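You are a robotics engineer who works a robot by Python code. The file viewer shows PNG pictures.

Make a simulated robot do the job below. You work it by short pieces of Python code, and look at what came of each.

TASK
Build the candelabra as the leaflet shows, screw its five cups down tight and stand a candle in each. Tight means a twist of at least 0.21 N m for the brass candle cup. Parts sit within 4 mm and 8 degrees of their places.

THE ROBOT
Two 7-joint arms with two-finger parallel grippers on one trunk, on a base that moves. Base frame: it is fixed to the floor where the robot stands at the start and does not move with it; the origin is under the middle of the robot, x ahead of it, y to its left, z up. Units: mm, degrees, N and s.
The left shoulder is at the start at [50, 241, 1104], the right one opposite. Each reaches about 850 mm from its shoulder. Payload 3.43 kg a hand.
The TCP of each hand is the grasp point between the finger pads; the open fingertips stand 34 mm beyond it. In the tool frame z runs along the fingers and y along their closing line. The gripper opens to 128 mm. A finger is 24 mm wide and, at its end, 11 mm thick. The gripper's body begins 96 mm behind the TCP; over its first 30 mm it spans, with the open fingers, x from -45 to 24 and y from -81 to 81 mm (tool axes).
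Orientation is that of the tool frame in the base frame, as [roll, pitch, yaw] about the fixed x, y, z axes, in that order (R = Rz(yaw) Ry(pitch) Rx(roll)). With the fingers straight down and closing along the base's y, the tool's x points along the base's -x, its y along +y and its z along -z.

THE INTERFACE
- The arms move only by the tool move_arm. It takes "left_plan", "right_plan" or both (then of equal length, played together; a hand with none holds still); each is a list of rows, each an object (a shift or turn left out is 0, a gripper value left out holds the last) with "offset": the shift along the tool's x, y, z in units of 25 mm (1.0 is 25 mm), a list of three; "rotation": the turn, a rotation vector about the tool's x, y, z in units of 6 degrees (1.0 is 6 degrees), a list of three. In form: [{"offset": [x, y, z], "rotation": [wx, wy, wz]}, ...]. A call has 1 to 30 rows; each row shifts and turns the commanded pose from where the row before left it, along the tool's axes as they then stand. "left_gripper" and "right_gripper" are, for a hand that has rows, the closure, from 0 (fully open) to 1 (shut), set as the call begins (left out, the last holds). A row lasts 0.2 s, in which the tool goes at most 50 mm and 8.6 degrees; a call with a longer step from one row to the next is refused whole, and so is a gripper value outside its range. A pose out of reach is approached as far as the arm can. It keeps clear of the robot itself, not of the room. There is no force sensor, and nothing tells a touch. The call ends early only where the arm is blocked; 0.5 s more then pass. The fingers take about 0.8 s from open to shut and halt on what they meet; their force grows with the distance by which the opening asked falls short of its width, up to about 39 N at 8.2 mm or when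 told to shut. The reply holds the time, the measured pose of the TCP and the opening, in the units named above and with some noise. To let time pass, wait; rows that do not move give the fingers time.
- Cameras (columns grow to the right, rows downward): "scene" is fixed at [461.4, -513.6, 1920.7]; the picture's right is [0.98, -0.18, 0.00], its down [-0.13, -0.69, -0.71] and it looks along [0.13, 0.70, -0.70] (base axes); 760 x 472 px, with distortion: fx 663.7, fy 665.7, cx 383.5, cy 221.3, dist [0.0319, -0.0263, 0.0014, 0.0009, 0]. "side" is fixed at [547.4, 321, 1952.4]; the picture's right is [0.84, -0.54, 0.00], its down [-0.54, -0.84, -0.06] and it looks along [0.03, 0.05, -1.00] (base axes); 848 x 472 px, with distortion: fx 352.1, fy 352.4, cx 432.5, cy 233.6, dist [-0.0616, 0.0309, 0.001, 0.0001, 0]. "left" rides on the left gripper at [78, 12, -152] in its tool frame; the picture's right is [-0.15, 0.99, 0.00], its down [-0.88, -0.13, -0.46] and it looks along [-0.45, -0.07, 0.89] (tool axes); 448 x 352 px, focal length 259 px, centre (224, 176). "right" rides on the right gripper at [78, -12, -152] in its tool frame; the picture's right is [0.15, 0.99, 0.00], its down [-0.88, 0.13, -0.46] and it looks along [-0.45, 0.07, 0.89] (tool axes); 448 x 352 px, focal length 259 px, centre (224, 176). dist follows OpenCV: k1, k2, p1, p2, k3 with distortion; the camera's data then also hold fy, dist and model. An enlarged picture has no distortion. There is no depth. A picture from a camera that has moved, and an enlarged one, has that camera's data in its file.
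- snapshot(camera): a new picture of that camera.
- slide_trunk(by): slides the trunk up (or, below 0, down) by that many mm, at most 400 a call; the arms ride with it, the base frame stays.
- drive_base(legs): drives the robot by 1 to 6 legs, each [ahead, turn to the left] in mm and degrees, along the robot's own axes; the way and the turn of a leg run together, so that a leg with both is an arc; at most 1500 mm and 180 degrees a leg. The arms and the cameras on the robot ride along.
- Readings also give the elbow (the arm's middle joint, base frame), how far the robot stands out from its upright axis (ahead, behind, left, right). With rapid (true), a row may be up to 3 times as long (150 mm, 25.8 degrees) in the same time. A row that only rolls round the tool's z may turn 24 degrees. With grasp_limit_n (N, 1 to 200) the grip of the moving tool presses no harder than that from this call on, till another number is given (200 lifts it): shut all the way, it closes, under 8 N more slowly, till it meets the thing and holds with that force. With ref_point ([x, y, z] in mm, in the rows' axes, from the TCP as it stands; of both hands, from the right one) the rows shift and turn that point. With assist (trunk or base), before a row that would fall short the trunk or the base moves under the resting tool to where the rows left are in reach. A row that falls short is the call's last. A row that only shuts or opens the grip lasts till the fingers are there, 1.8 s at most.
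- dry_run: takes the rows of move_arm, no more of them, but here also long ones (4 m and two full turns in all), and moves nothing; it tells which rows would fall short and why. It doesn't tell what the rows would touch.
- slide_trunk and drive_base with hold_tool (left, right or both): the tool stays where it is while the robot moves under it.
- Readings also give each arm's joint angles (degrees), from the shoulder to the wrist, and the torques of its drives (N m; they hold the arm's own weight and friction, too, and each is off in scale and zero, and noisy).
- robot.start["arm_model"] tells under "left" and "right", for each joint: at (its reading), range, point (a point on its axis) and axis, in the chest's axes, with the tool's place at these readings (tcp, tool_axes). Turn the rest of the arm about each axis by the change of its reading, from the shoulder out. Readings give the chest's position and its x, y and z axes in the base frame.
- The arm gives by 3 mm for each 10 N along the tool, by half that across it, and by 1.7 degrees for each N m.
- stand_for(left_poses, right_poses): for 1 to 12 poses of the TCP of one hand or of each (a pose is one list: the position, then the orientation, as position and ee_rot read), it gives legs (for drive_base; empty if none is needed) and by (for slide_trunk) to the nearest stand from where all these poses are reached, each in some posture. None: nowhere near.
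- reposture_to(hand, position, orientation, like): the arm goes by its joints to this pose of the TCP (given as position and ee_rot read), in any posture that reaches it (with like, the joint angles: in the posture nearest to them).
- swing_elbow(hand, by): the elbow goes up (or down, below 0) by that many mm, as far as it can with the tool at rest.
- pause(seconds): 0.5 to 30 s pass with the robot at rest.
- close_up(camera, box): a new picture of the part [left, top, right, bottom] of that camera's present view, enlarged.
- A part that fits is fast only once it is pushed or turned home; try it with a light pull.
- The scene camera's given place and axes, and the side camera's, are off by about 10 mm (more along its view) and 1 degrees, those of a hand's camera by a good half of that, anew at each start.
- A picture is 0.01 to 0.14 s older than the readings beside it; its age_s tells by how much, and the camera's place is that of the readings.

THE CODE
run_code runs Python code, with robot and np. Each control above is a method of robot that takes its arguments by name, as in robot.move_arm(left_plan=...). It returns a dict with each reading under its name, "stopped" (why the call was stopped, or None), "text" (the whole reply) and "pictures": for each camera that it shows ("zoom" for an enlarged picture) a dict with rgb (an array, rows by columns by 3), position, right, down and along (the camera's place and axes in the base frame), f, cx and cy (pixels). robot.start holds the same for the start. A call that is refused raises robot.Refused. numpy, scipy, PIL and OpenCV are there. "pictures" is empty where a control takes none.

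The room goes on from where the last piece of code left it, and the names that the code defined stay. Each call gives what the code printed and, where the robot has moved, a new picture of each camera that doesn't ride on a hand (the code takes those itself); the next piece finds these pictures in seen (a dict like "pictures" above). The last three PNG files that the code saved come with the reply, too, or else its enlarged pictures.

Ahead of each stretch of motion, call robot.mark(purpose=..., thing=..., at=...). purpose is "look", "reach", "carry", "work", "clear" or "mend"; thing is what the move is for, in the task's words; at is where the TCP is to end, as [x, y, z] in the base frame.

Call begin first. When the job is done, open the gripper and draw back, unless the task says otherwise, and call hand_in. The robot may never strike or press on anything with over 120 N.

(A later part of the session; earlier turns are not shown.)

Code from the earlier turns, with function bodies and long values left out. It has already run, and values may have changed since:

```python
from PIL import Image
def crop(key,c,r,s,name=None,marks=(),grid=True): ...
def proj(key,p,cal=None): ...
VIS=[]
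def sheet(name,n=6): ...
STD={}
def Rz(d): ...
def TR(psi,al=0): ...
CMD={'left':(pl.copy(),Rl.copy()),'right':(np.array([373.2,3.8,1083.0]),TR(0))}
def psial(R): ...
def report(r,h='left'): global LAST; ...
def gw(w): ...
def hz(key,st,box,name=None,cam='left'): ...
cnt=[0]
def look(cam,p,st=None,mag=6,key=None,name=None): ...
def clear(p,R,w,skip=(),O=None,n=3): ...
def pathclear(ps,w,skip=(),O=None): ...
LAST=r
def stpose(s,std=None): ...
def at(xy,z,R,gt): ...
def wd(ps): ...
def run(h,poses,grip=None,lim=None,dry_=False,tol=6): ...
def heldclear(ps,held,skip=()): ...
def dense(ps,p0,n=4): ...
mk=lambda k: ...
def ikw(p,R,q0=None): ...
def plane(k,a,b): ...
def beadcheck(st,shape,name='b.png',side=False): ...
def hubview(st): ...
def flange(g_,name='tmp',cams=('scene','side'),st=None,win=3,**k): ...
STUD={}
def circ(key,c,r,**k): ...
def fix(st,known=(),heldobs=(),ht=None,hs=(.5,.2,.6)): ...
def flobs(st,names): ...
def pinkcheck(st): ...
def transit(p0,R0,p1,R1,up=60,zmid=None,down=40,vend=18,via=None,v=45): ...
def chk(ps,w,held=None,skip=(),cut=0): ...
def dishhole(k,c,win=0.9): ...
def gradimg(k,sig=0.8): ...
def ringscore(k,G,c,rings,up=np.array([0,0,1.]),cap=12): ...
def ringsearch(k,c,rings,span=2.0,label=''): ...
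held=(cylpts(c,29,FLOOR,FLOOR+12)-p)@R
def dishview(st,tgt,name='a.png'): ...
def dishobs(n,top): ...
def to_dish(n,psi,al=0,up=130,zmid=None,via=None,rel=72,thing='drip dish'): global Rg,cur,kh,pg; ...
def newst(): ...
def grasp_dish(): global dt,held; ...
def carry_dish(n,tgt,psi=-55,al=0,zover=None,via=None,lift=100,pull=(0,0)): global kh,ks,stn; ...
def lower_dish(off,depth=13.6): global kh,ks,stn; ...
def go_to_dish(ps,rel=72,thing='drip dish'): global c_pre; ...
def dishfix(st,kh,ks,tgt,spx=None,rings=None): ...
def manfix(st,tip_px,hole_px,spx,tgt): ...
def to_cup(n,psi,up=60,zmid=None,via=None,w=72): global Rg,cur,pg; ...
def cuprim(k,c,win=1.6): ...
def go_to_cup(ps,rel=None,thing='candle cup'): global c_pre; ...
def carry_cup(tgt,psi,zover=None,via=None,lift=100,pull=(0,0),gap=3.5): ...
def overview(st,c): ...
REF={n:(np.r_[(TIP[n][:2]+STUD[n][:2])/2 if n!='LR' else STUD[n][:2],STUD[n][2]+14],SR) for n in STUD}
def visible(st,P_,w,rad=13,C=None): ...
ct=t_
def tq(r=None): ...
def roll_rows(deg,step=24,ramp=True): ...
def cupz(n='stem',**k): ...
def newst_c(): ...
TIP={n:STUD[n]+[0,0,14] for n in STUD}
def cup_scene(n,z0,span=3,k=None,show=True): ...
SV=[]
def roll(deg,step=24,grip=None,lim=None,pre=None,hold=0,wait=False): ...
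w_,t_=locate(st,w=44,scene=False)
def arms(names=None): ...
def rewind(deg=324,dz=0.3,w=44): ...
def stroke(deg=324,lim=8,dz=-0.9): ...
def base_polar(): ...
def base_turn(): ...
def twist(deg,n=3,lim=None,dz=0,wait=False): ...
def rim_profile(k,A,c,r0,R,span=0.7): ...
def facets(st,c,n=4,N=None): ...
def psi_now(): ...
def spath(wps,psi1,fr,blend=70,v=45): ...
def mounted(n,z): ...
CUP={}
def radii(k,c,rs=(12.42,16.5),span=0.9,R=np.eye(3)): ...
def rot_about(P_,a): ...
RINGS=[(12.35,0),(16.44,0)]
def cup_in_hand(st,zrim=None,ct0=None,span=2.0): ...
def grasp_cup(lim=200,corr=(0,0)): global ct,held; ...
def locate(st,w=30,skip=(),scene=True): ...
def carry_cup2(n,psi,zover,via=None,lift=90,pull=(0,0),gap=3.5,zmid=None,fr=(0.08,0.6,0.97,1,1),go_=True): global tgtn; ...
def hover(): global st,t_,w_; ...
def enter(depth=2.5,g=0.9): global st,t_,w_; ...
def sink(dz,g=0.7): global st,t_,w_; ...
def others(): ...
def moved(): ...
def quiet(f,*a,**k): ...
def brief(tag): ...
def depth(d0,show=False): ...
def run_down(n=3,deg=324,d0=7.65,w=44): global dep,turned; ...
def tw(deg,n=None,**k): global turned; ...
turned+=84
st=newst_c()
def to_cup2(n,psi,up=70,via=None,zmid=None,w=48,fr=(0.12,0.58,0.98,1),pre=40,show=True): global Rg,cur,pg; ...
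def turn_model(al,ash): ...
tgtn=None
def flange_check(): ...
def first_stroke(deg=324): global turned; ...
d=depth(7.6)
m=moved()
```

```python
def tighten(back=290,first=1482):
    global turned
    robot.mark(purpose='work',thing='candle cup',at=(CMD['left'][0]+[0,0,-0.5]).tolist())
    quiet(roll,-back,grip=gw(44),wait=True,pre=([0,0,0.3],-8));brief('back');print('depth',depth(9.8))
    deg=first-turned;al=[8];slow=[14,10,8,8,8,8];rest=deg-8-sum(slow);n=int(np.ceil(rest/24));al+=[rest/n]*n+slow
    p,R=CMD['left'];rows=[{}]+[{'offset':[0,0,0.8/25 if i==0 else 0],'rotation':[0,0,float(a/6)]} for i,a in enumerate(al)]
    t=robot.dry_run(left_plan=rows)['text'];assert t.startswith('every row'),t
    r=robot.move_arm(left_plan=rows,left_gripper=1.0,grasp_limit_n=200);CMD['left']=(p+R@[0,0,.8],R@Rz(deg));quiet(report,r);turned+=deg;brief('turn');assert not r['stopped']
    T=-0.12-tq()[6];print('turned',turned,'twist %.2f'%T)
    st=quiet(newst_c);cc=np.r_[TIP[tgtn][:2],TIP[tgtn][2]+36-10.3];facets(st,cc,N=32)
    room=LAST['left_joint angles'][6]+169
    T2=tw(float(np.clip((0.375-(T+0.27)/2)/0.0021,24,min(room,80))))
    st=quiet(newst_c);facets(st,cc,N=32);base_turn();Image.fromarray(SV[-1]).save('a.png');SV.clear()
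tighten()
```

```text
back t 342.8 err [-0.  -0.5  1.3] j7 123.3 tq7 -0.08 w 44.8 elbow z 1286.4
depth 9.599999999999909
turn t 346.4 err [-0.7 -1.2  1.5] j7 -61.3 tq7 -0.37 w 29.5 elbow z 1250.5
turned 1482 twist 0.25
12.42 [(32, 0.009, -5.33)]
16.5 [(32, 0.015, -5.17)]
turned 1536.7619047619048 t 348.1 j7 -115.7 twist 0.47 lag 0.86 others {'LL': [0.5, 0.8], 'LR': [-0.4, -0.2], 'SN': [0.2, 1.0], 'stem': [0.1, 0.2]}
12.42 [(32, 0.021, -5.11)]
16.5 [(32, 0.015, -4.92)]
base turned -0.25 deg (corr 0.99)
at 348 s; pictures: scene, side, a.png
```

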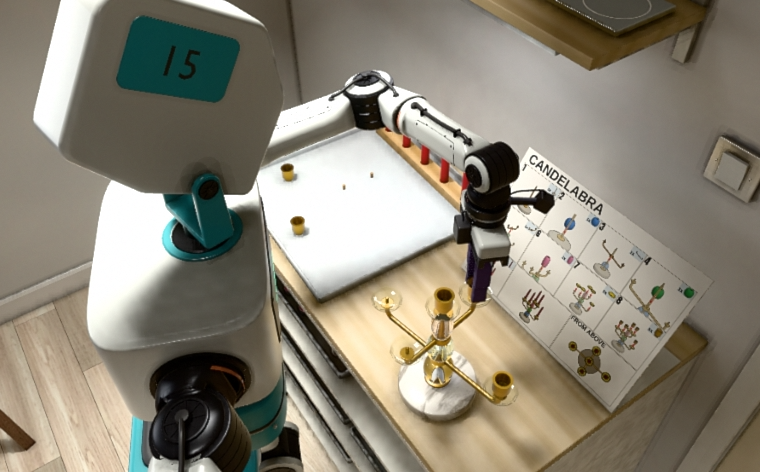

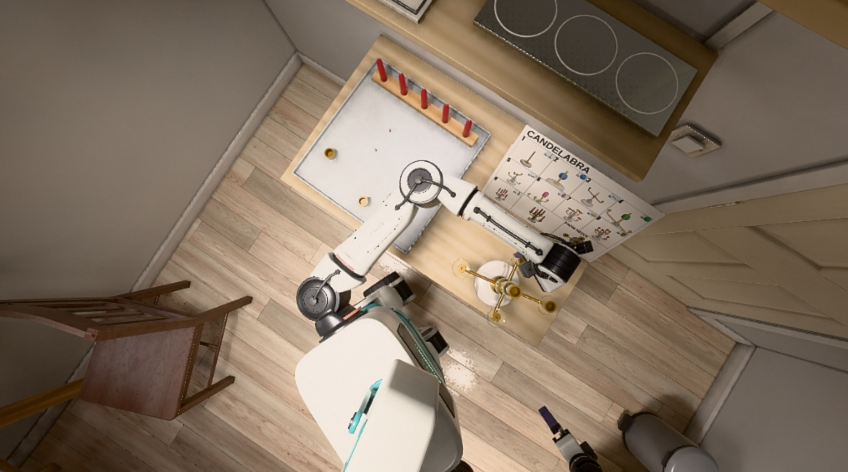

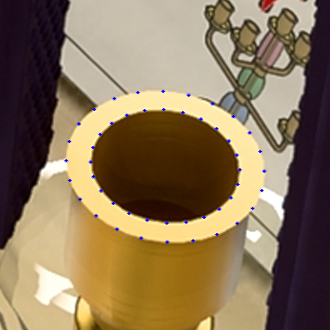

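```python
mounted('SF',TIP['SF'][2]+36-10.4);print(psi_now())
ps=to_cup2('cup2',-45,up=60,via=(680,430),zmid=1075,fr=(0.08,0.55,0.98,1),pre=45)
print([wd([x])[0] for x in ps])
```

```text
-184.76388588432508
[(17.7, 'rim', 'fing'), (134.3, 'peg1', 'fing'), (137.7, 'cup1', 'fing')]
22 rows (256, 483) [(6.5, 'cuponSF', 'fing'), (7.4, 'dishSF', 'fing'), (13.7, 'cup2', 'fing'), (18.7, 'short', 'fing')]  every row is in reach
later [(28.0, 'cuponSF', 'fing'), (39.1, 'rim', 'fing'), (42.6, 'dishC', 'fing'), (48.6, 'cuponstem', 'fing')]
[([741.0, 178.0, 1071.0], 177), ([741.0, 178.0, 1093.0], -179), ([739.0, 187.0, 1115.0], -172), ([733.0, 213.0, 1116.0], -164), ([725.0, 244.0, 1110.0], -156), ([718.0, 274.0, 1104.0], -148), ([710.0, 305.0, 1099.0], -140), ([703.0, 336.0, 1093.0], -132), ([695.0, 367.0, 1087.0], -124), ([685.0, 395.0, 1080.0], -116), ([672.0, 421.0, 1071.0], -108), ([650.0, 447.0, 1059.0], -100), ([622.0, 468.0, 1043.0], -92), ([592.0, 488.0, 1027.0], -84), ([563.0, 507.0, 1011.0], -76), ([533.0, 527.0, 994.0], -68), ([503.0, 547.0, 978.0], -60), ([476.0, 564.0, 963.0], -53), ([462.0, 574.0, 950.0], -48), ([457.0, 577.0, 934.0], -47), ([457.0, 577.0, 916.0], -46), ([457.0, 577.0, 907.0], -45)]
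[477, 482, 483, 468, 451, 435, 420, 408, 398, 388, 375, 356, 332, 309, 289, 273, 262, 257, 256, 258, 262, 264]
at 348 s; pictures: scene, side
```

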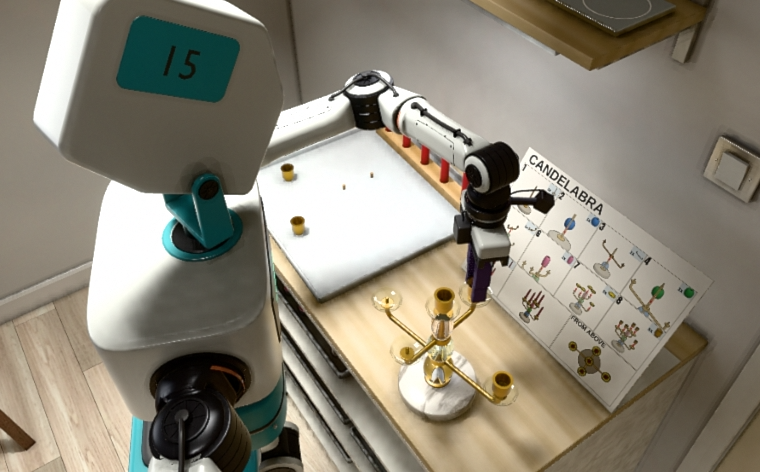

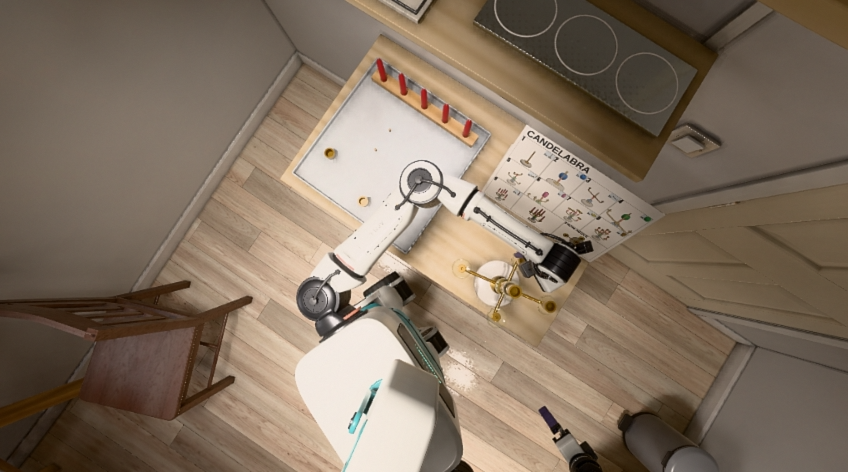

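```python
ps=to_cup2('cup2',-45,up=60,via=(680,470),zmid=1065,fr=(0.08,0.58,0.98,1),pre=45,show=False)
go_to_cup(ps,rel=48)
REF['SF']=(CUP['SF'].copy(),RINGS);tgtn=None;moved();base_turn()
```

```text
[(17.7, 'rim', 'fing'), (134.3, 'peg1', 'fing'), (137.7, 'cup1', 'fing')]
22 rows (257, 483) [(6.5, 'cuponSF', 'fing'), (7.4, 'dishSF', 'fing'), (13.7, 'cup2', 'fing'), (18.7, 'short', 'fing')]  every row is in reach
later [(27.3, 'cuponSF', 'fing'), (39.1, 'rim', 'fing'), (43.0, 'dishC', 'fing'), (49.3, 'cuponstem', 'fing')]
t 348.8 stop None p [ 739.6  178.6 1063.6] psi/al [175.3   0.1   0.1] err [-1.41  0.66  1.07] [-0.08  0.12  0.06] w 48.0
  q [96.7, 16.9, -83.3, 85.3, 95.9, -99.0, -116.5] tq [14.92, -0.74, 5.71, -0.5, -0.03, -0.11, -0.15] elbow [612.5, 447.6, 1249.1] chest [267.9, 125.0, 1212.4]
t 353.7 stop None p [454.  575.2 909.1] psi/al [-45.1  -0.1   0.2] err [-2.75 -1.88  1.84] [ 0.21 -0.07 -0.1 ] w 48.0
  q [89.0, 119.9, -106.6, 137.2, 77.1, -77.7, -27.7] tq [0.11, -0.08, 4.32, 1.0, -0.08, 0.05, -0.13] elbow [169.9, 642.8, 1211.9] chest [268.4, 124.8, 1215.0]
M81 rebase [-0.12 -0.05  0.07  0.01  0.01  0.01] st-cmd [-1.93 -1.1   1.58]
cup found at [-0.1 -1.4  0. ]
moved {'LL': [0.4, 0.5], 'LR': [-0.5, -0.2], 'SF': [0.6, -0.2], 'SN': [0.1, 1.1], 'stem': [0.2, 0.1]}
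base turned -0.25 deg (corr 0.99)
at 354 s; pictures: scene, side, a.png
```

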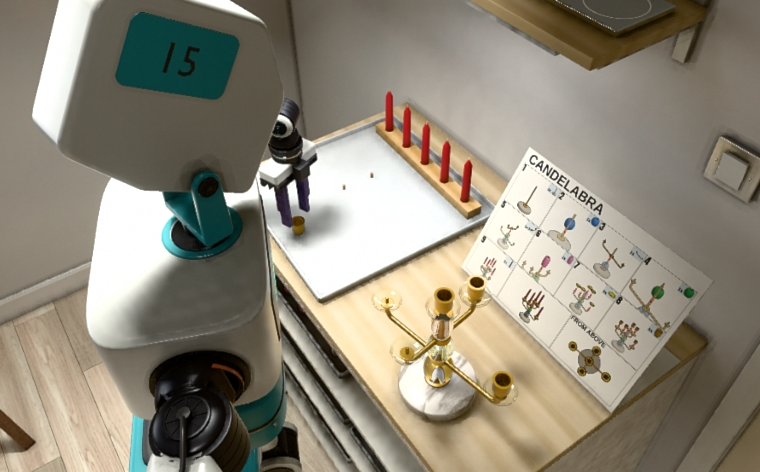

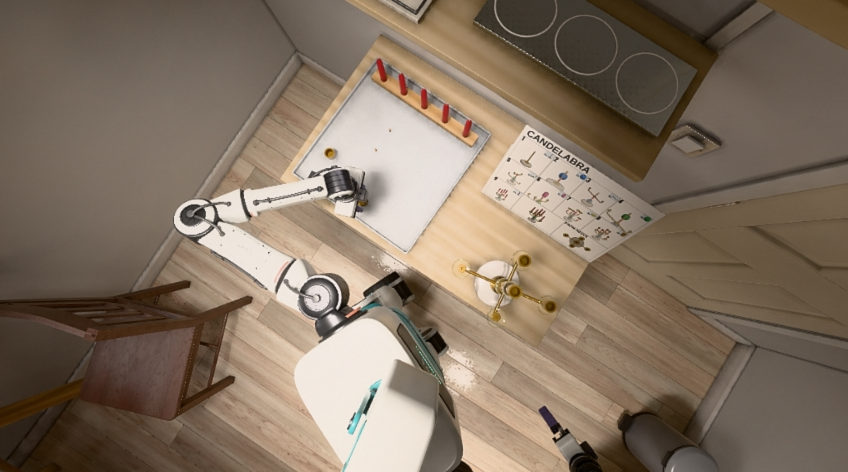

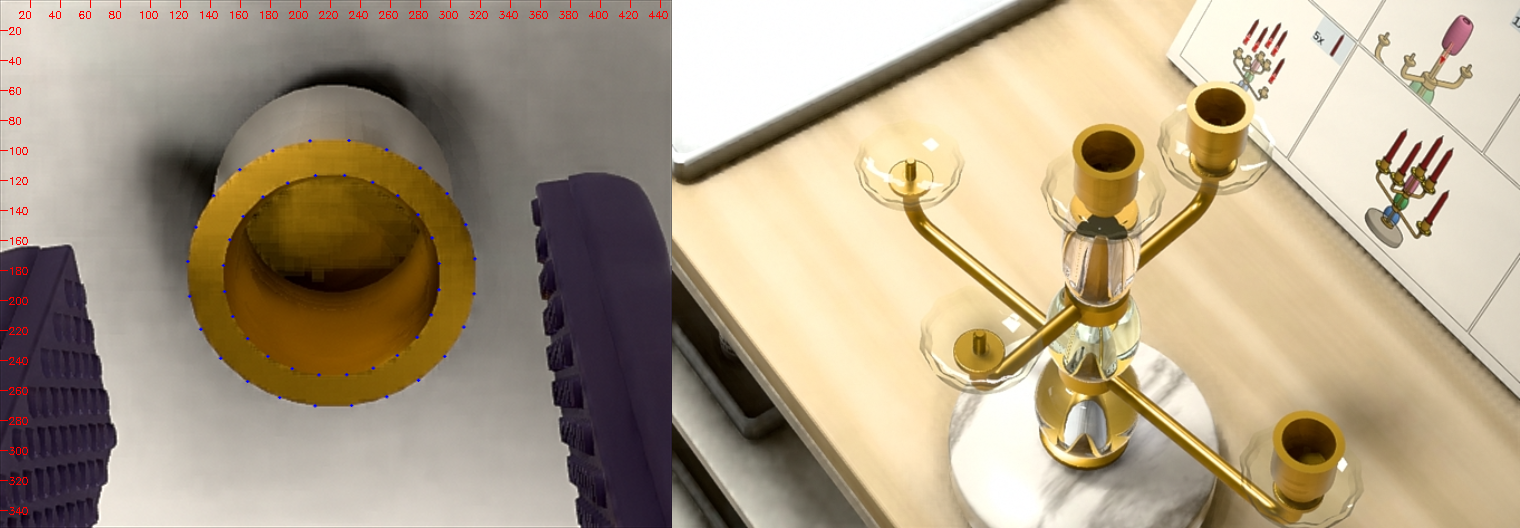

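```python
turn_model(-0.2,-0.38);moved();print(c_pre)
grasp_cup(lim=20,corr=(-0.8,-0.4))
```

```text
moved {'LL': [0.0, 0.3], 'LR': [-0.2, 0.0], 'SF': [0.2, 0.2], 'SN': [0.4, 0.6], 'stem': [0.2, 0.1]}
[  1.95  -0.24 -47.77]
t 354.9 stop None p [455.9 575.1 874.7] psi/al [-45.1  -0.1   0.2] err [-1.88 -1.28  1.44] [ 0.21 -0.07 -0.1 ] w 48.0
  q [86.6, 117.0, -112.1, 134.9, 72.5, -71.3, -25.7] tq [0.37, 0.02, 4.34, 1.62, -0.02, -0.08, -0.11] elbow [183.0, 649.7, 1213.8] chest [268.1, 126.6, 1211.9]
M82 rebase [-0.1  -0.12  0.1   0.01  0.    0.  ] st-cmd [-1.24 -0.62  0.53]
radii 12.33 16.41 tool by reading [ 0.18  0.24 12.75] with size [ 0.1   0.23 12.93]
before closing [ 0.1   0.23 12.93]
t 356.3 stop None p [455.8 575.1 874.6] psi/al [-45.1  -0.    0.2] err [-1.88 -1.16  1.23] [ 0.13 -0.14 -0.1 ] w 30.1
  q [86.6, 117.0, -112.1, 134.9, 72.5, -71.3, -25.7] tq [0.75, -0.19, 4.33, 1.47, 0.02, -0.09, -0.15] elbow [183.0, 649.7, 1213.8] chest [268.0, 126.6, 1211.9]
M83 rebase [-0.17 -0.14  0.1   0.01  0.    0.01] st-cmd [-1.18 -0.53  0.43]
radii 12.35 16.44 tool by reading [ 0.1  -0.07 12.75] with size [ 0.1  -0.07 12.75]
ct [ 0.1  -0.07 12.75] w 30.1
at 356 s; pictures: scene, side, a.png
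```

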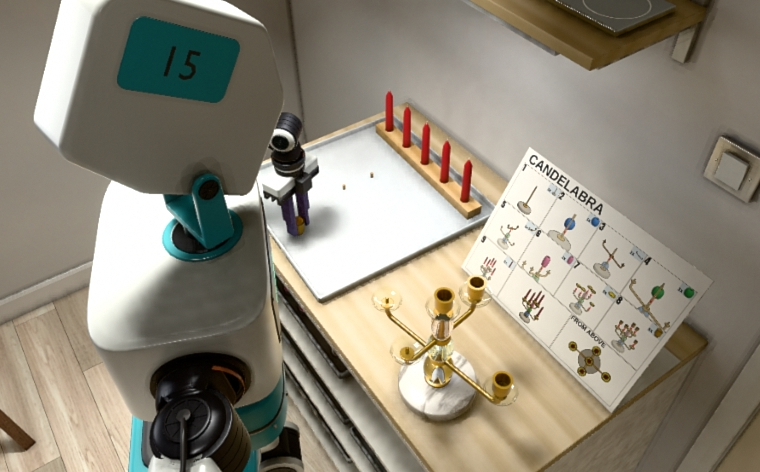

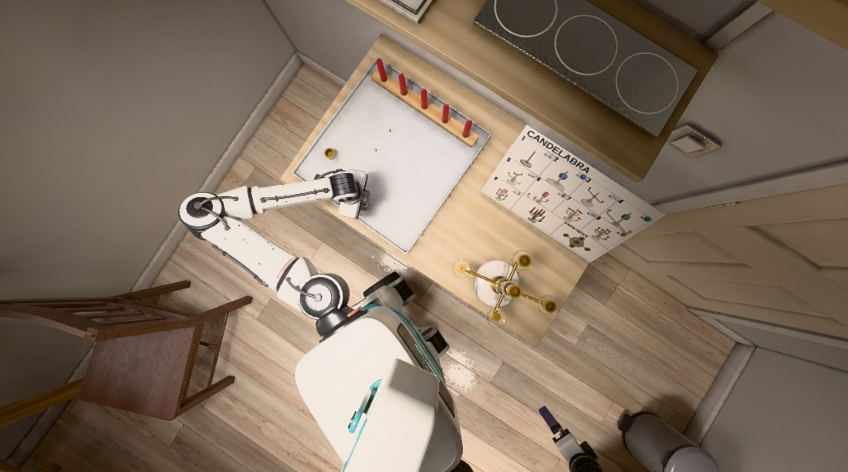

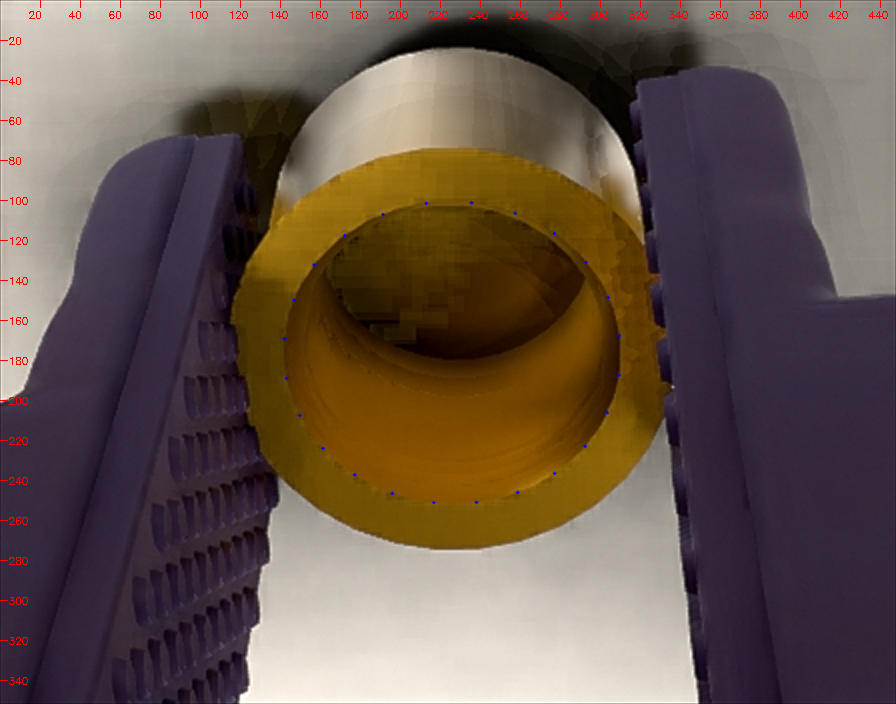

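```python
def carry_cup3(n,psi,mids,fr,gap=3.5,go_=True):
    global tgtn
    tgtn=n;tgt=TIP[n];Rp=TR(psi);p0,R0=CMD['left'];ph=at(tgt,tgt[2]+gap+36,Rp,ct)
    W=[(np.array(m,float),) for m in mids[:-1]]+[(np.r_[ph[:2],mids[-1]],35),(ph+[0,0,16],),(ph,8)]
    ps=spath(W,psi,list(fr)+[1,1],blend=60);ps+=[ps[-1]];chk(ps,31,held,cut=4)
    d=dense(ps,CMD['left']);assert pathclear(d,31)[0][0]>4 and heldclear(d[:-18],held)[0][0]>3
    if not go_: print([(p.round(0).tolist(),round(psial(R)[0]),wd([(p,R)])[0]) for p,R in ps]);return
    robot.mark(purpose='carry',thing='candle cup',at=(ph-[0,0,gap+7]).tolist())
    run('left',ps)
p0=CMD['left'][0]
mids=[p0+[10,0,70],(585,470,1010),(590,250,1100),1112];fr=(0.04,0.33,0.72,0.98)
carry_cup3('SN',62,mids,fr,go_=False)
for ps_ in range(62,-280,-45):
    p=np.r_[TIP['SN'][:2],TIP['SN'][2]-11+36+13];print(ps_,clear(p,TR(ps_),44,skip=['dishSN','short']))
```

```text
22 rows (258, 423) [(19.2, 'short', 'fing'), (20.3, 'dishSN', 'fing'), (21.5, 'dishC', 'fing'), (26.3, 'rim', 'fing')] [(26.6, 'dishC'), (29.3, 'short'), (31.4, 'dishSN'), (38.6, 'rim')] every row is in reach
[([459.0, 576.0, 882.0], -44, 270), ([462.0, 576.0, 903.0], -43, 266), ([471.0, 572.0, 935.0], -41, 260), ([494.0, 552.0, 959.0], -34, 258), ([523.0, 526.0, 975.0], -26, 263), ([552.0, 499.0, 991.0], -18, 273), ([573.0, 469.0, 1008.0], -11, 281), ([585.0, 434.0, 1025.0], -3, 284), ([587.0, 394.0, 1041.0], 5, 283), ([588.0, 354.0, 1057.0], 12, 287), ([589.0, 314.0, 1074.0], 20, 298), ([590.0, 274.0, 1089.0], 27, 314), ([591.0, 238.0, 1098.0], 34, 331), ([594.0, 205.0, 1103.0], 40, 349), ([596.0, 172.0, 1106.0], 45, 369), ([599.0, 138.0, 1108.0], 51, 390), ([601.0, 105.0, 1111.0], 57, 413), ([603.0, 88.0, 1103.0], 61, 423), ([603.0, 88.0, 1092.0], 62, 420), ([603.0, 88.0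, 1084.0], 62, 418), ([603.0, 88.0, 1077.0], 62, 416), ([603.0, 88.0, 1077.0], 62, 416)]
62 [(29.5, 'dishC', 'fing'), (40.3, 'pink', 'fing'), (42.0, 'cuponstem', 'fing')]
17 [(36.7, 'dishC', 'fing'), (47.4, 'pink', 'fing'), (49.2, 'cuponstem', 'fing')]
-28 [(14.4, 'dishC', 'fing'), (25.4, 'pink', 'fing'), (26.5, 'cuponstem', 'fing')]
-73 [(12.7, 'dishC', 'fing'), (24.1, 'pink', 'fing'), (25.2, 'cuponstem', 'fing')]
-118 [(29.5, 'dishC', 'fing'), (40.3, 'pink', 'fing'), (42.0, 'cuponstem', 'fing')]
-163 [(36.7, 'dishC', 'fing'), (47.4, 'pink', 'fing'), (49.2, 'cuponstem', 'fing')]
-208 [(14.4, 'dishC', 'fing'), (25.4, 'pink', 'fing'), (26.5, 'cuponstem', 'fing')]
-253 [(12.7, 'dishC', 'fing'), (24.1, 'pink', 'fing'), (25.2, 'cuponstem', 'fing')]
at 356 s; pictures: scene, side
```

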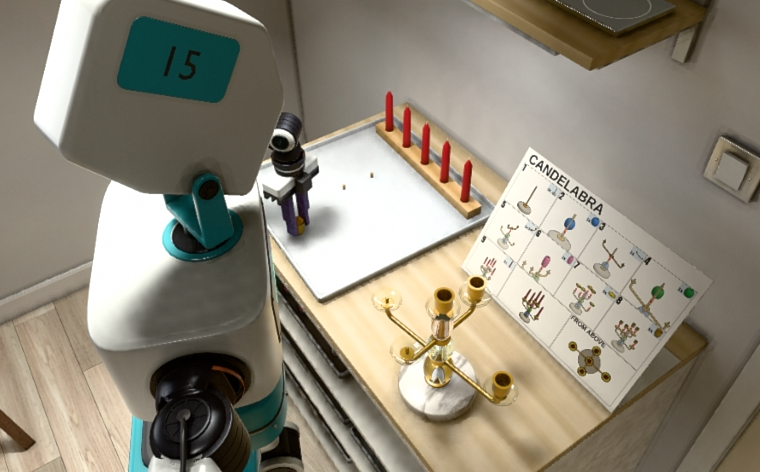

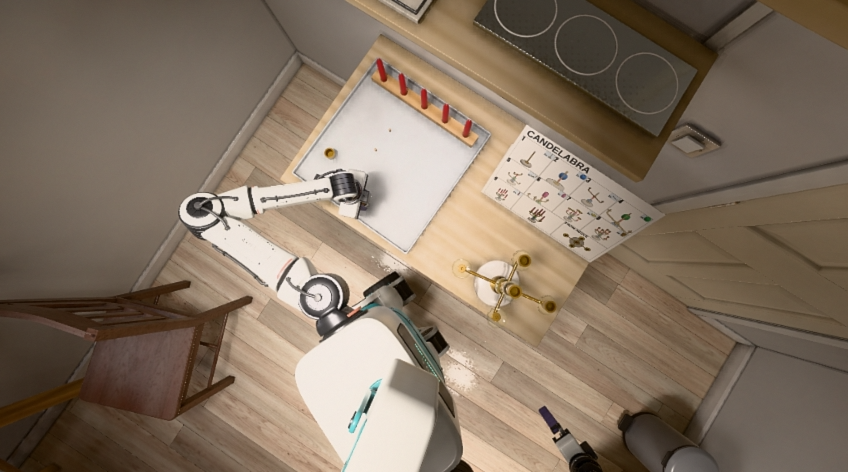

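```python
mids=[p0+[12,0,70],(590,475,1010),(583,250,1100),1112]
carry_cup3('SN',62,mids,fr)
hover();flange_check()
```

```text
22 rows (261, 423) [(19.2, 'short', 'fing'), (20.3, 'dishSN', 'fing'), (23.1, 'dishC', 'fing'), (26.4, 'rim', 'fing')] [(28.4, 'dishC'), (29.4, 'short'), (31.6, 'dishSN'), (38.7, 'rim')] every row is in reach
t 360.9 stop None p [ 603.2   87.  1079.3] psi/al [62.1  0.1  0.2] err [ 0.61 -0.74  1.85] [0.18 0.13 0.1 ] w 30.1
  q [112.4, 5.9, -92.3, 101.2, 112.1, -86.1, 154.8] tq [12.07, 1.14, 6.07, -2.28, 0.03, -0.04, -0.18] elbow [601.2, 387.0, 1328.9] chest [269.0, 125.7, 1210.9]
M84 rebase [ 0.04 -0.03  0.06  0.    0.01  0.  ] st-cmd [ 0.94 -0.6   1.36]
fix [-0.3  -0.66  0.17 -0.02  0.   -0.03] res [[-0.02, -0.03], [-0.0, -0.0], [0.02, 0.02]]
cup rim at [ 603.25   86.44 1066.35] tool [ 0.04 -0.02 12.68]
foot above tip 5.15 off [ 0.64 -1.19]
scene flange [0.45 0.7 ]
left flange [-0.1  -0.55]
at 361 s; pictures: scene, side, b.png, a.png, c.png
```

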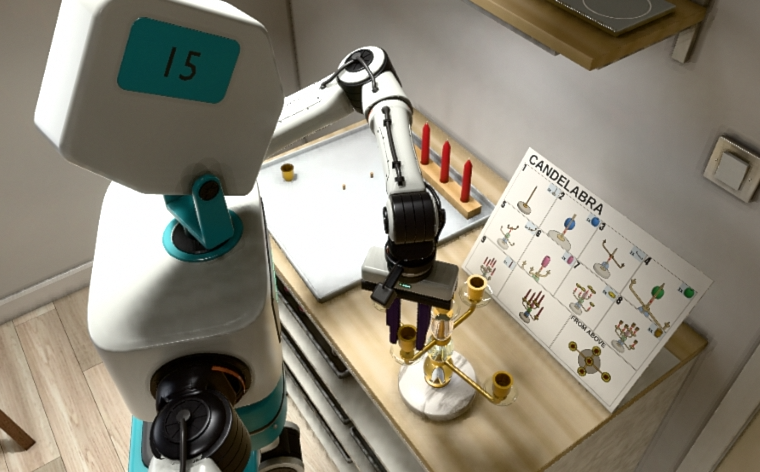

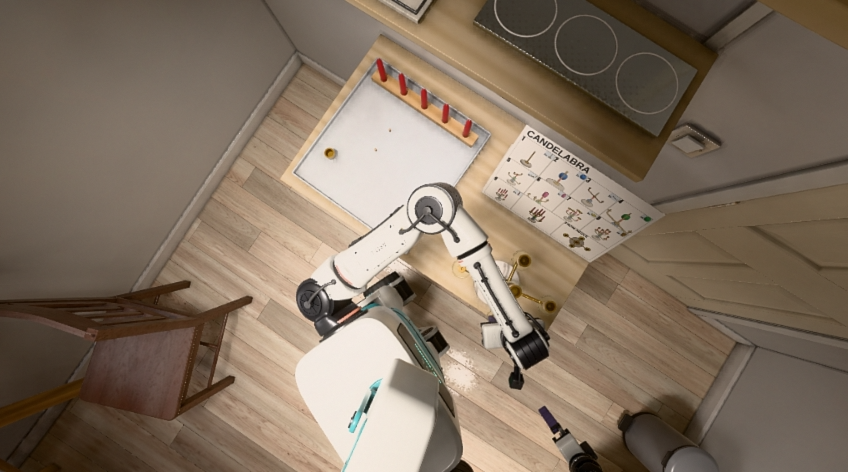

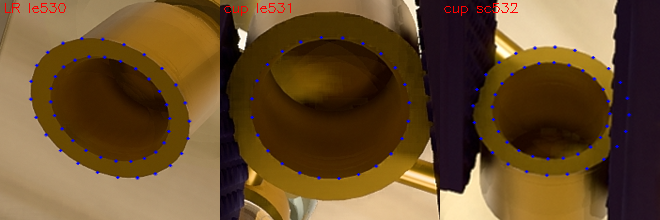

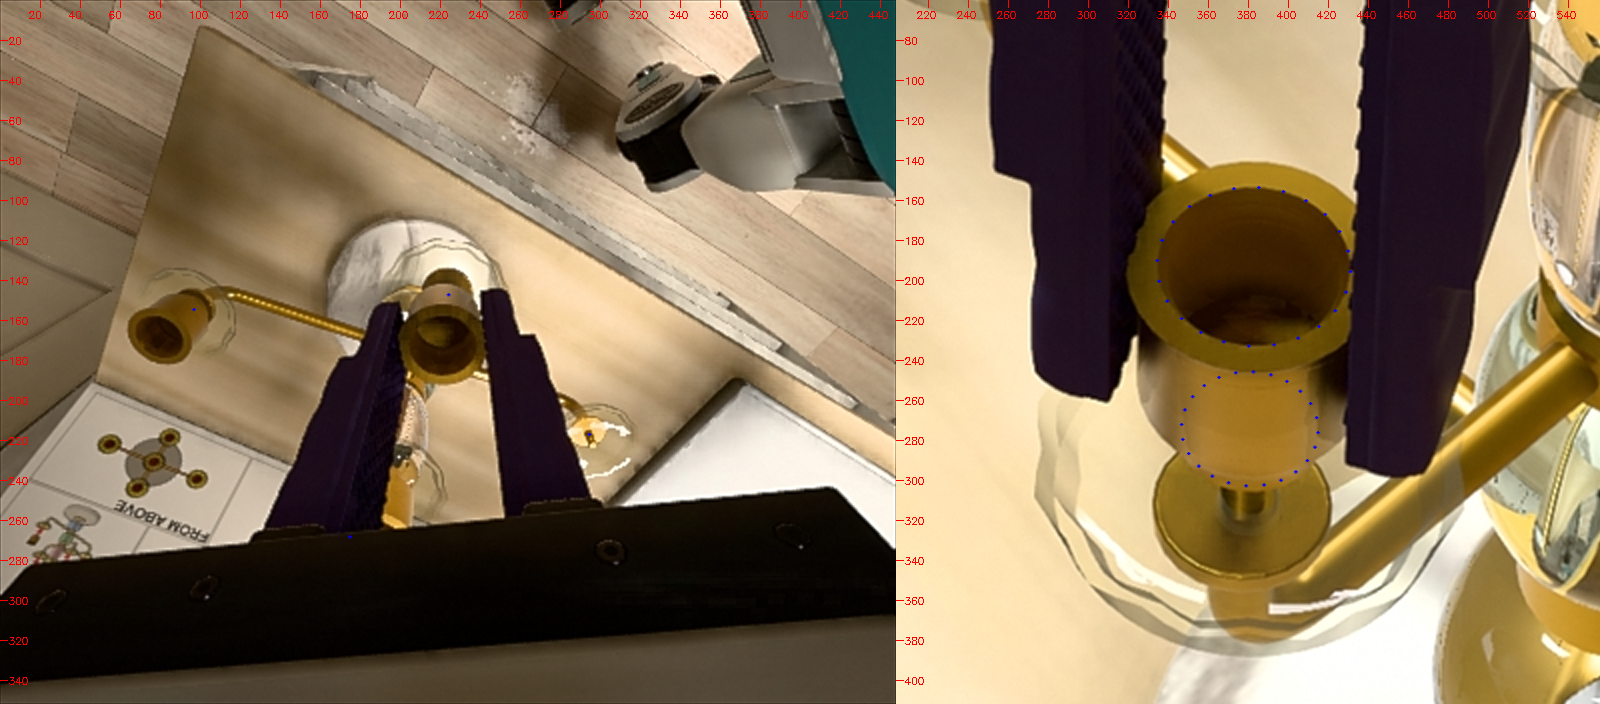

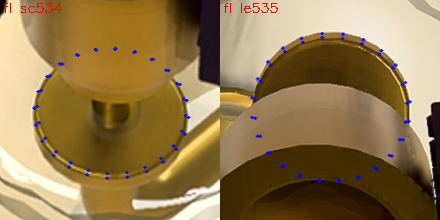

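```python
enter(4.0,g=1.0)
```

```text
t 361.6 stop None p [ 603.4   87.7 1069.6] psi/al [62.1  0.1  0.3] err [ 1.41 -1.2   1.24] [0.23 0.21 0.1 ] w 30.1
  q [111.6, 5.9, -93.1, 102.0, 111.1, -85.3, 155.3] tq [12.18, 1.24, 6.4, -1.48, 0.06, 0.04, -0.12] elbow [599.8, 387.4, 1324.5] chest [269.2, 125.8, 1211.0]
M85 st-cmd [ 1.74 -1.38  0.77]
fix [-1.2  -0.35  1.44 -0.04 -0.06 -0.02] res [[-0.07, 0.01], [0.02, -0.01], [0.16, 0.02]]
cup rim at [ 602.49   87.17 1057.99] tool [ 0.04 -0.01 12.57]
foot below tip 3.21 off [-0.12 -0.45]
at 362 s; pictures: scene, side, b.png
```

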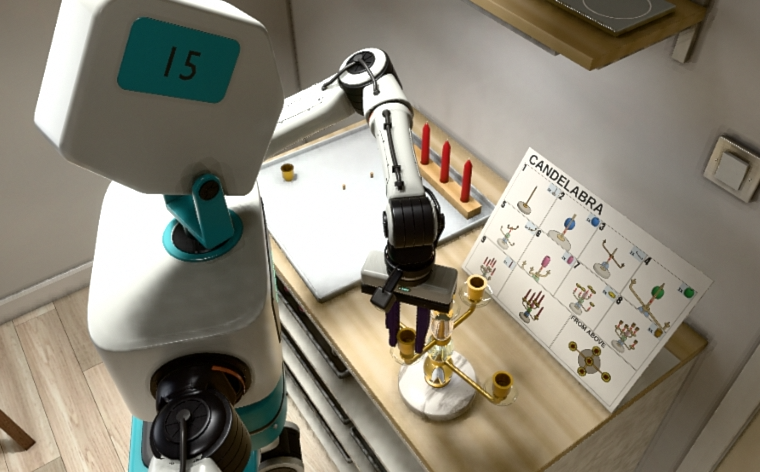

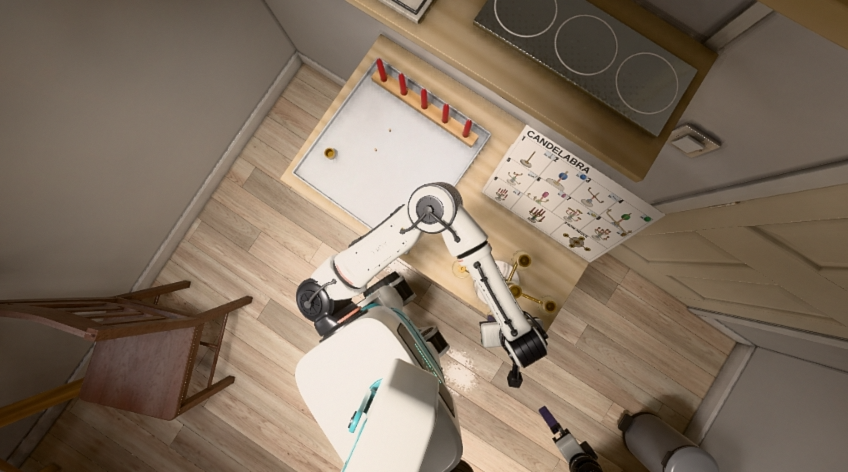

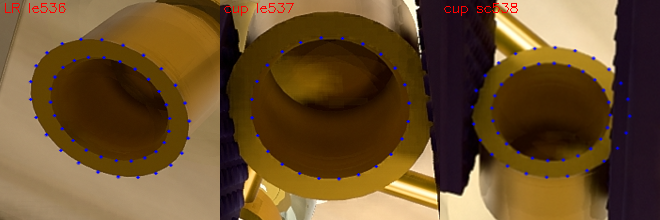

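```python
w_=w_+[0,0,-0.3]
first_stroke();d=depth(7.6);m=moved();print(d)
assert 6.9<d<8.4 and max(np.hypot(*v) for v in m.values())<1.5
run_down(d0=d)
```

```text
turn t 365.0 err [ 0.8 -1.4  1.7] j7 -164.2 tq7 -0.17 w 29.8 elbow z 1237.4
moved {'LL': [2.6, -3.2], 'LR': [-0.4, -0.1], 'SF': [0.4, 0.0], 'stem': [0.2, 0.1]}
6.349999999999909
Traceback (most recent call last):
  File "code153", line 4, in <module>
    assert 6.9<d<8.4 and max(np.hypot(*v) for v in m.values())<1.5
           ^^^^^^^^^^^^^^^^^^^^^^^^^^^^^^^^^^^^^^^^^^^^^^^^^^^^^^^
AssertionError
at 365 s; pictures: scene, side, 1160_zoom.png, 1161_zoom.png, 1162_zoom.png
```

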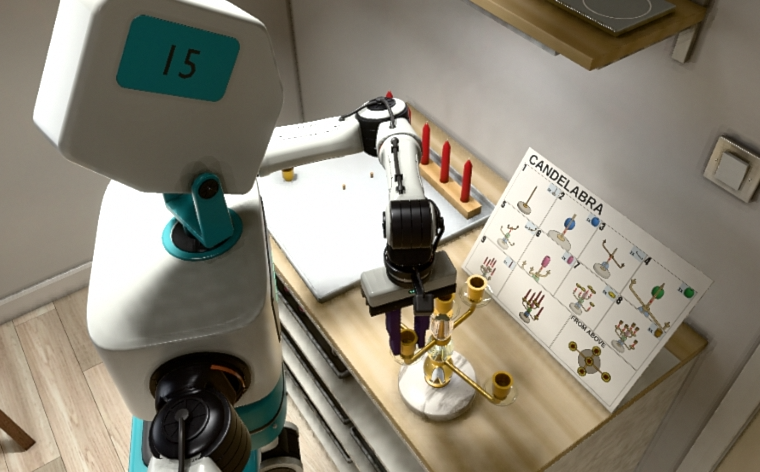

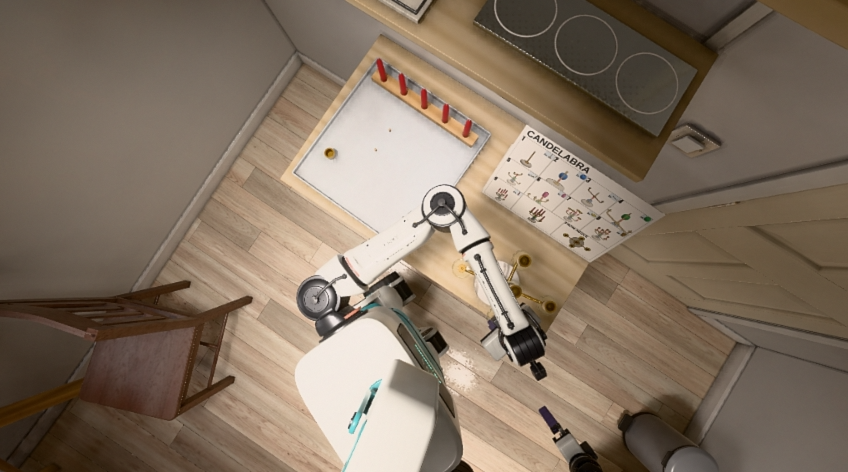

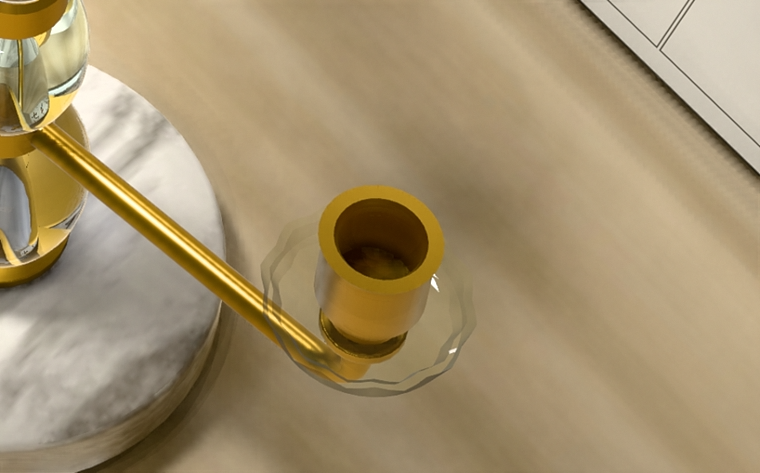

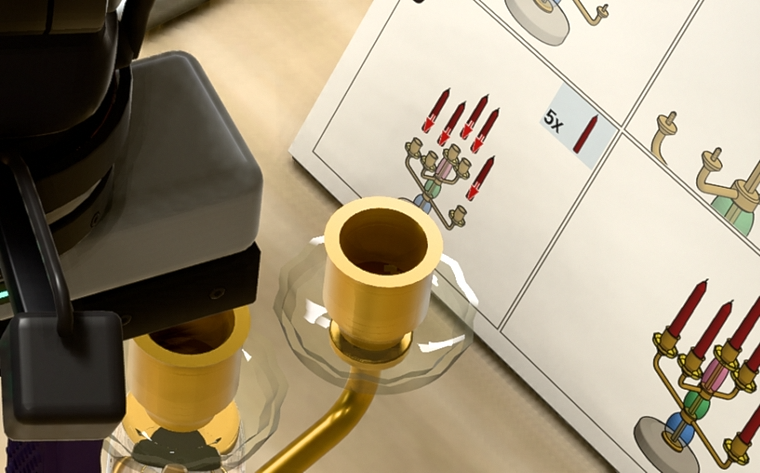

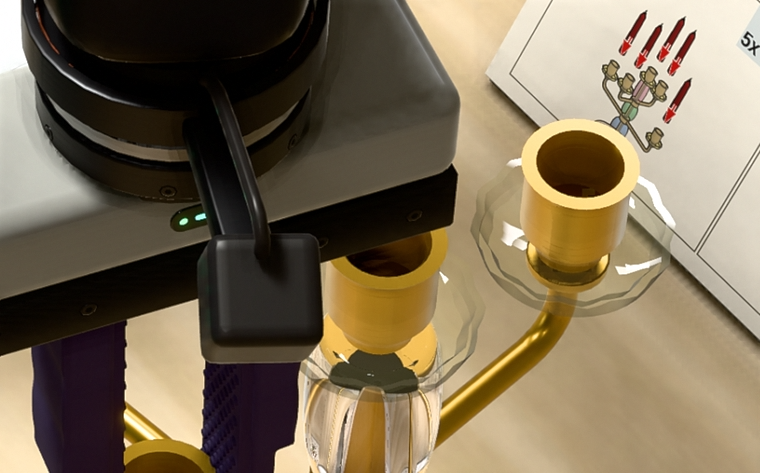

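```python
st=newst_c();w_,t_=locate(st,skip=[tgtn]);print('foot below tip %.2f'%(TIP[tgtn][2]-w_[2]+36),'off',w_[:2]-TIP[tgtn][:2])
SV.clear();cup_scene(tgtn,TIP[tgtn][2]+36-4,k='sc538',show=False);cup_scene(tgtn,TIP[tgtn][2]+36+5,k='sc532',show=False);cup_scene(tgtn,TIP[tgtn][2]+36-7)
```

```text
M86 st-cmd [ 1.04 -0.95  1.77]
fix [-0.02  0.46 -0.56  0.02 -0.24  0.75] res [[-0.19, 0.25], [0.04, -0.11], [0.23, -0.54]]
cup rim at [ 603.08   89.91 1052.43] tool [-1.24 -0.11 12.54]
foot below tip 8.77 off [0.47 2.29]
sc538 scene: rim z 1057.50 foot below tip 3.70 side -0.10
sc532 scene: rim z 1064.95 foot below tip -3.75 side 0.80
sc547 scene: rim z 1054.85 foot below tip 6.35 side -0.40
at 365 s; pictures: b.png, a.png
```

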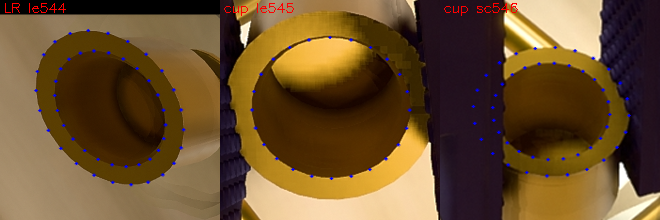

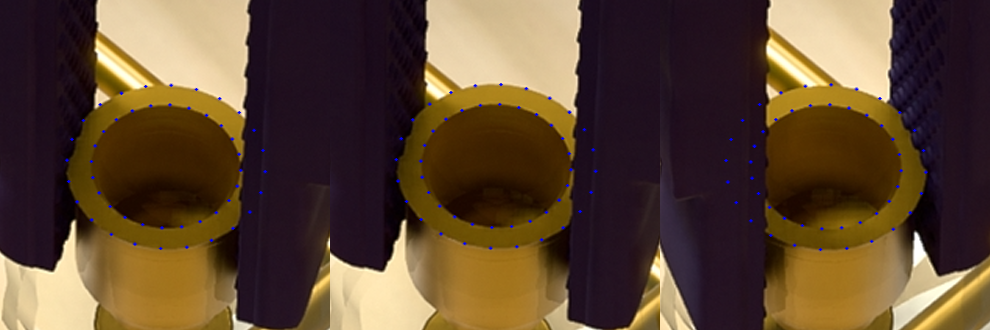

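```python
STD[st]=np.zeros(6)
for k,s in (('le531','M84'),('le537','M85'),('le545',st)):
    p,R=stpose(s);c=ringsearch(k,p+R@ct,[(12.35,0)],span=2.5);print(k,R.T@(c-p),radii(k,c,R=R))
VIS.clear()
print(LAST['left_joint torques'],LAST['left_position'],LAST['left_ee_rot'],CMD['left'][0])
hz('f',st,[0,0,448,352]);ks=look('scene',np.r_[TIP[tgtn][:2],1035]);
a=crop('f',(224,176),(224,176),2,marks=[proj('f',REF[n][0]) for n in REF]);b=crop(ks,(380,236),(176,176),2)
Image.fromarray(np.hstack([a,b])).save('a.png')
```

```text
le531 [ 0.01 -0.03 12.75] [(np.float64(12.35), [-0.0, -0.04]), (np.float64(16.44), [0.01, -0.05])]
le537 [-0.06 -0.05 12.75] [(np.float64(12.32), [0.04, -0.03]), (np.float64(16.44), [0.09, -0.03])]
le545 [-1.45 -0.19 12.74] [(np.float64(12.28), [0.01, 0.01]), (np.float64(16.53), [0.18, 0.03])]
[10.77, -1.19, 5.45, 0.02, 0.61, -0.08, -0.17] [602.9, 87.8, 1065.5] [-179.9, -0.2, -82.1] [ 602.07   89.18 1063.77]
at 365 s; pictures: a.png
```

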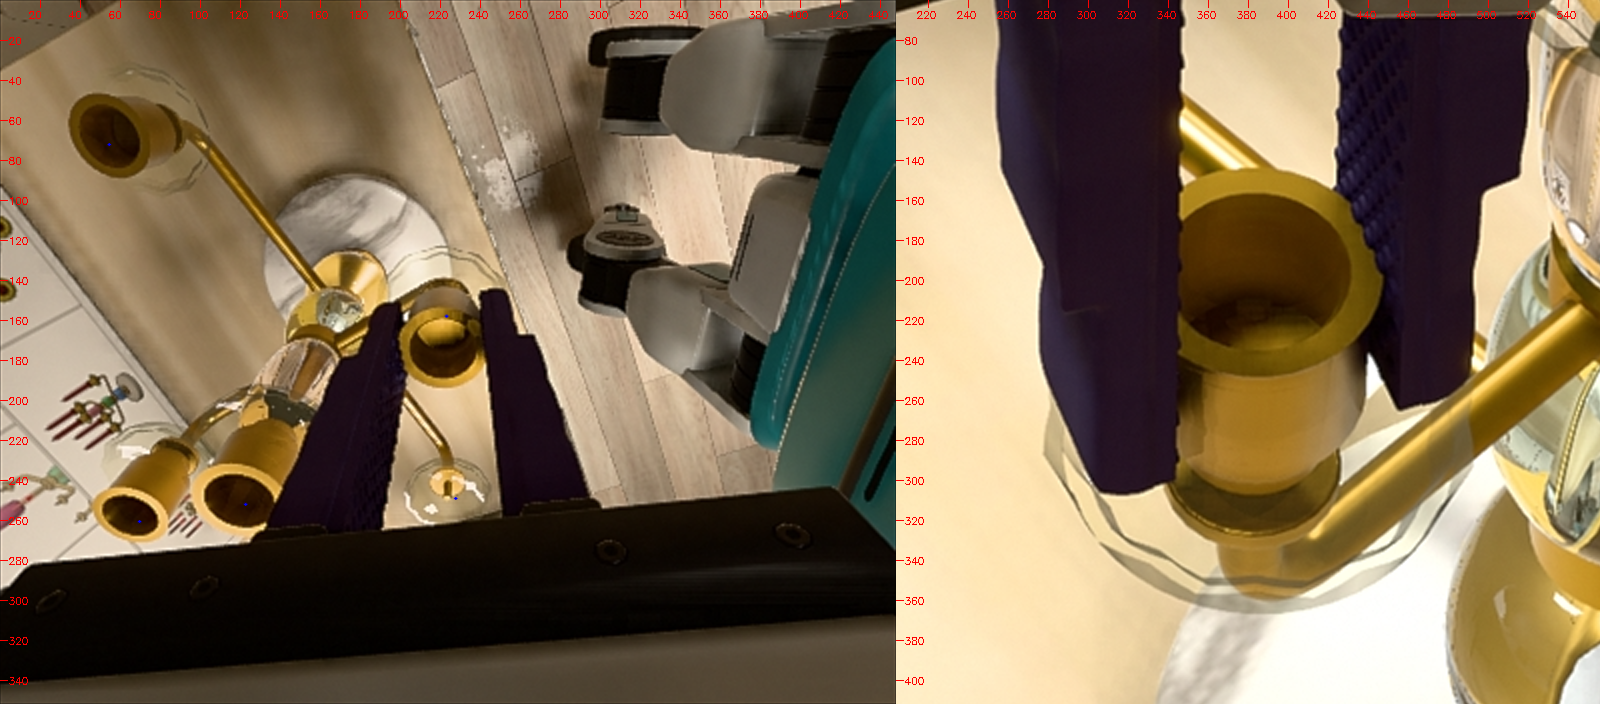

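```python
SKIP=['LL']
def moved():
    out={}
    for n in REF:
        if (n==tgtn and n not in CUP) or n in SKIP: continue
        P_,rings=REF[n];k=look('scene',P_);q=ringsearch(k,P_,rings,span=3,label=n);out[n]=(q-P_)[:2].round(1).tolist()
    VIS.clear();print('moved',out);return out
robot.mark(purpose='work',thing='candle cup',at=(CMD['left'][0]+[0,0.8,-0.6]).tolist())
quiet(roll,-324,grip=gw(44),wait=True,pre=([-0.1,0.8,0.5],-8));brief('back')
st=newst_c();ct=np.array([0,0,12.5]);w_,t_=locate(st,w=44,skip=[tgtn]);print('foot below tip %.2f'%(TIP[tgtn][2]-w_[2]+36),'off',w_[:2]-TIP[tgtn][:2])
p,R=stpose(st);c=ringsearch('le%d'%(cnt[0]-1),w_,[(12.35,0)]);print(R.T@(c-p),radii('le%d'%(cnt[0]-1),c,R=R));VIS.clear()
print(depth(7,show=True));moved()
```

```text
back t 369.3 err [ 0.7 -0.2  0.5] j7 152.9 tq7 -0.11 w 44.5 elbow z 1354.5
M87 st-cmd [ 0.83  0.25 -0.05]
fix [-1.39 -2.24  1.   -0.05  0.   -0.12] res [[-0.07, -0.09], [0.07, -0.04], [0.09, 0.1]]
cup rim at [ 602.48   88.34 1053.8 ] tool [-0.81 -0.84 11.41]
foot below tip 7.40 off [-0.13  0.72]
[-0.72 -0.89 11.41] [(np.float64(12.42), [0.12, 0.02]), (np.float64(16.53), [0.12, 0.02])]
6.2000000000000455
moved {'LR': [-0.6, -0.2], 'SF': [0.4, -0.2], 'stem': [-1.4, -3.2]}
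at 369 s; pictures: scene, side, b.png, a.png
```

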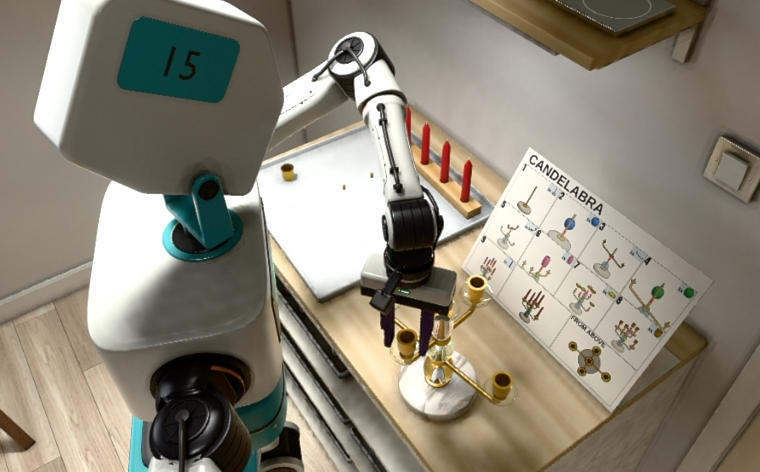

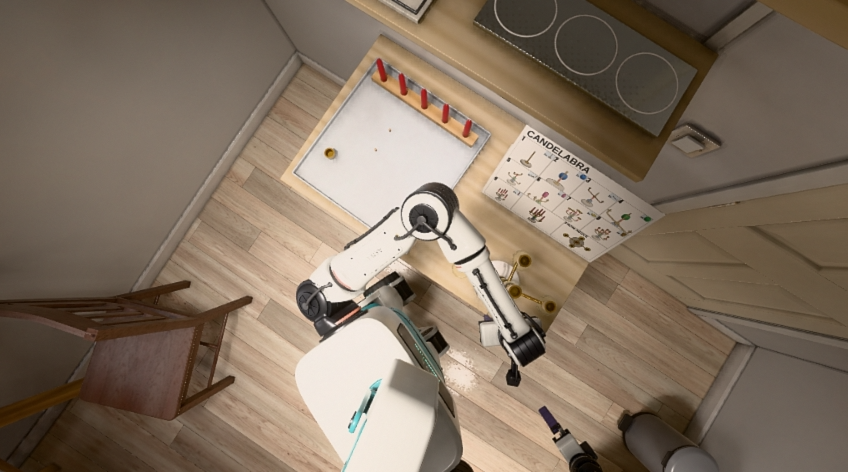

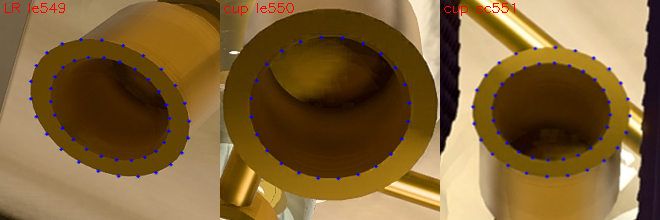

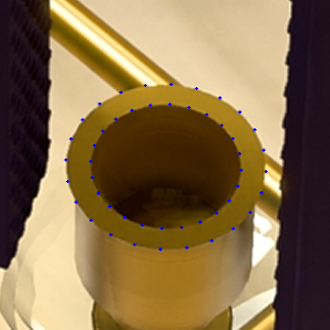

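```python
SKIP=['LL','stem']
quiet(roll,324,grip=gw(26.5),lim=200,wait=True,pre=([0.4,0.1,-0.9],8));turned+=324;brief('turn');print(depth(7.2,show=True));moved()
st=newst_c();p,R=stpose(st);print(cup_in_hand(st,ct0=np.array([0,0,12.]))[0]);VIS.clear()
```

```text
turn t 373.3 err [-0.6 -1.7 -0.5] j7 -164.1 tq7 -0.17 w 29.6 elbow z 1235.6
6.4500000000000455
moved {'LR': [-1.0, -0.5], 'SF': [0.8, -0.8]}
M88 st-cmd [ 0.57 -0.68 -0.56]
radii 12.33 16.59 tool by reading [-1.16 -0.23 12.  ] with size [-0.97 -0.2  11.63]
[-0.97 -0.2  11.63]
at 373 s; pictures: scene, side, a.png
```

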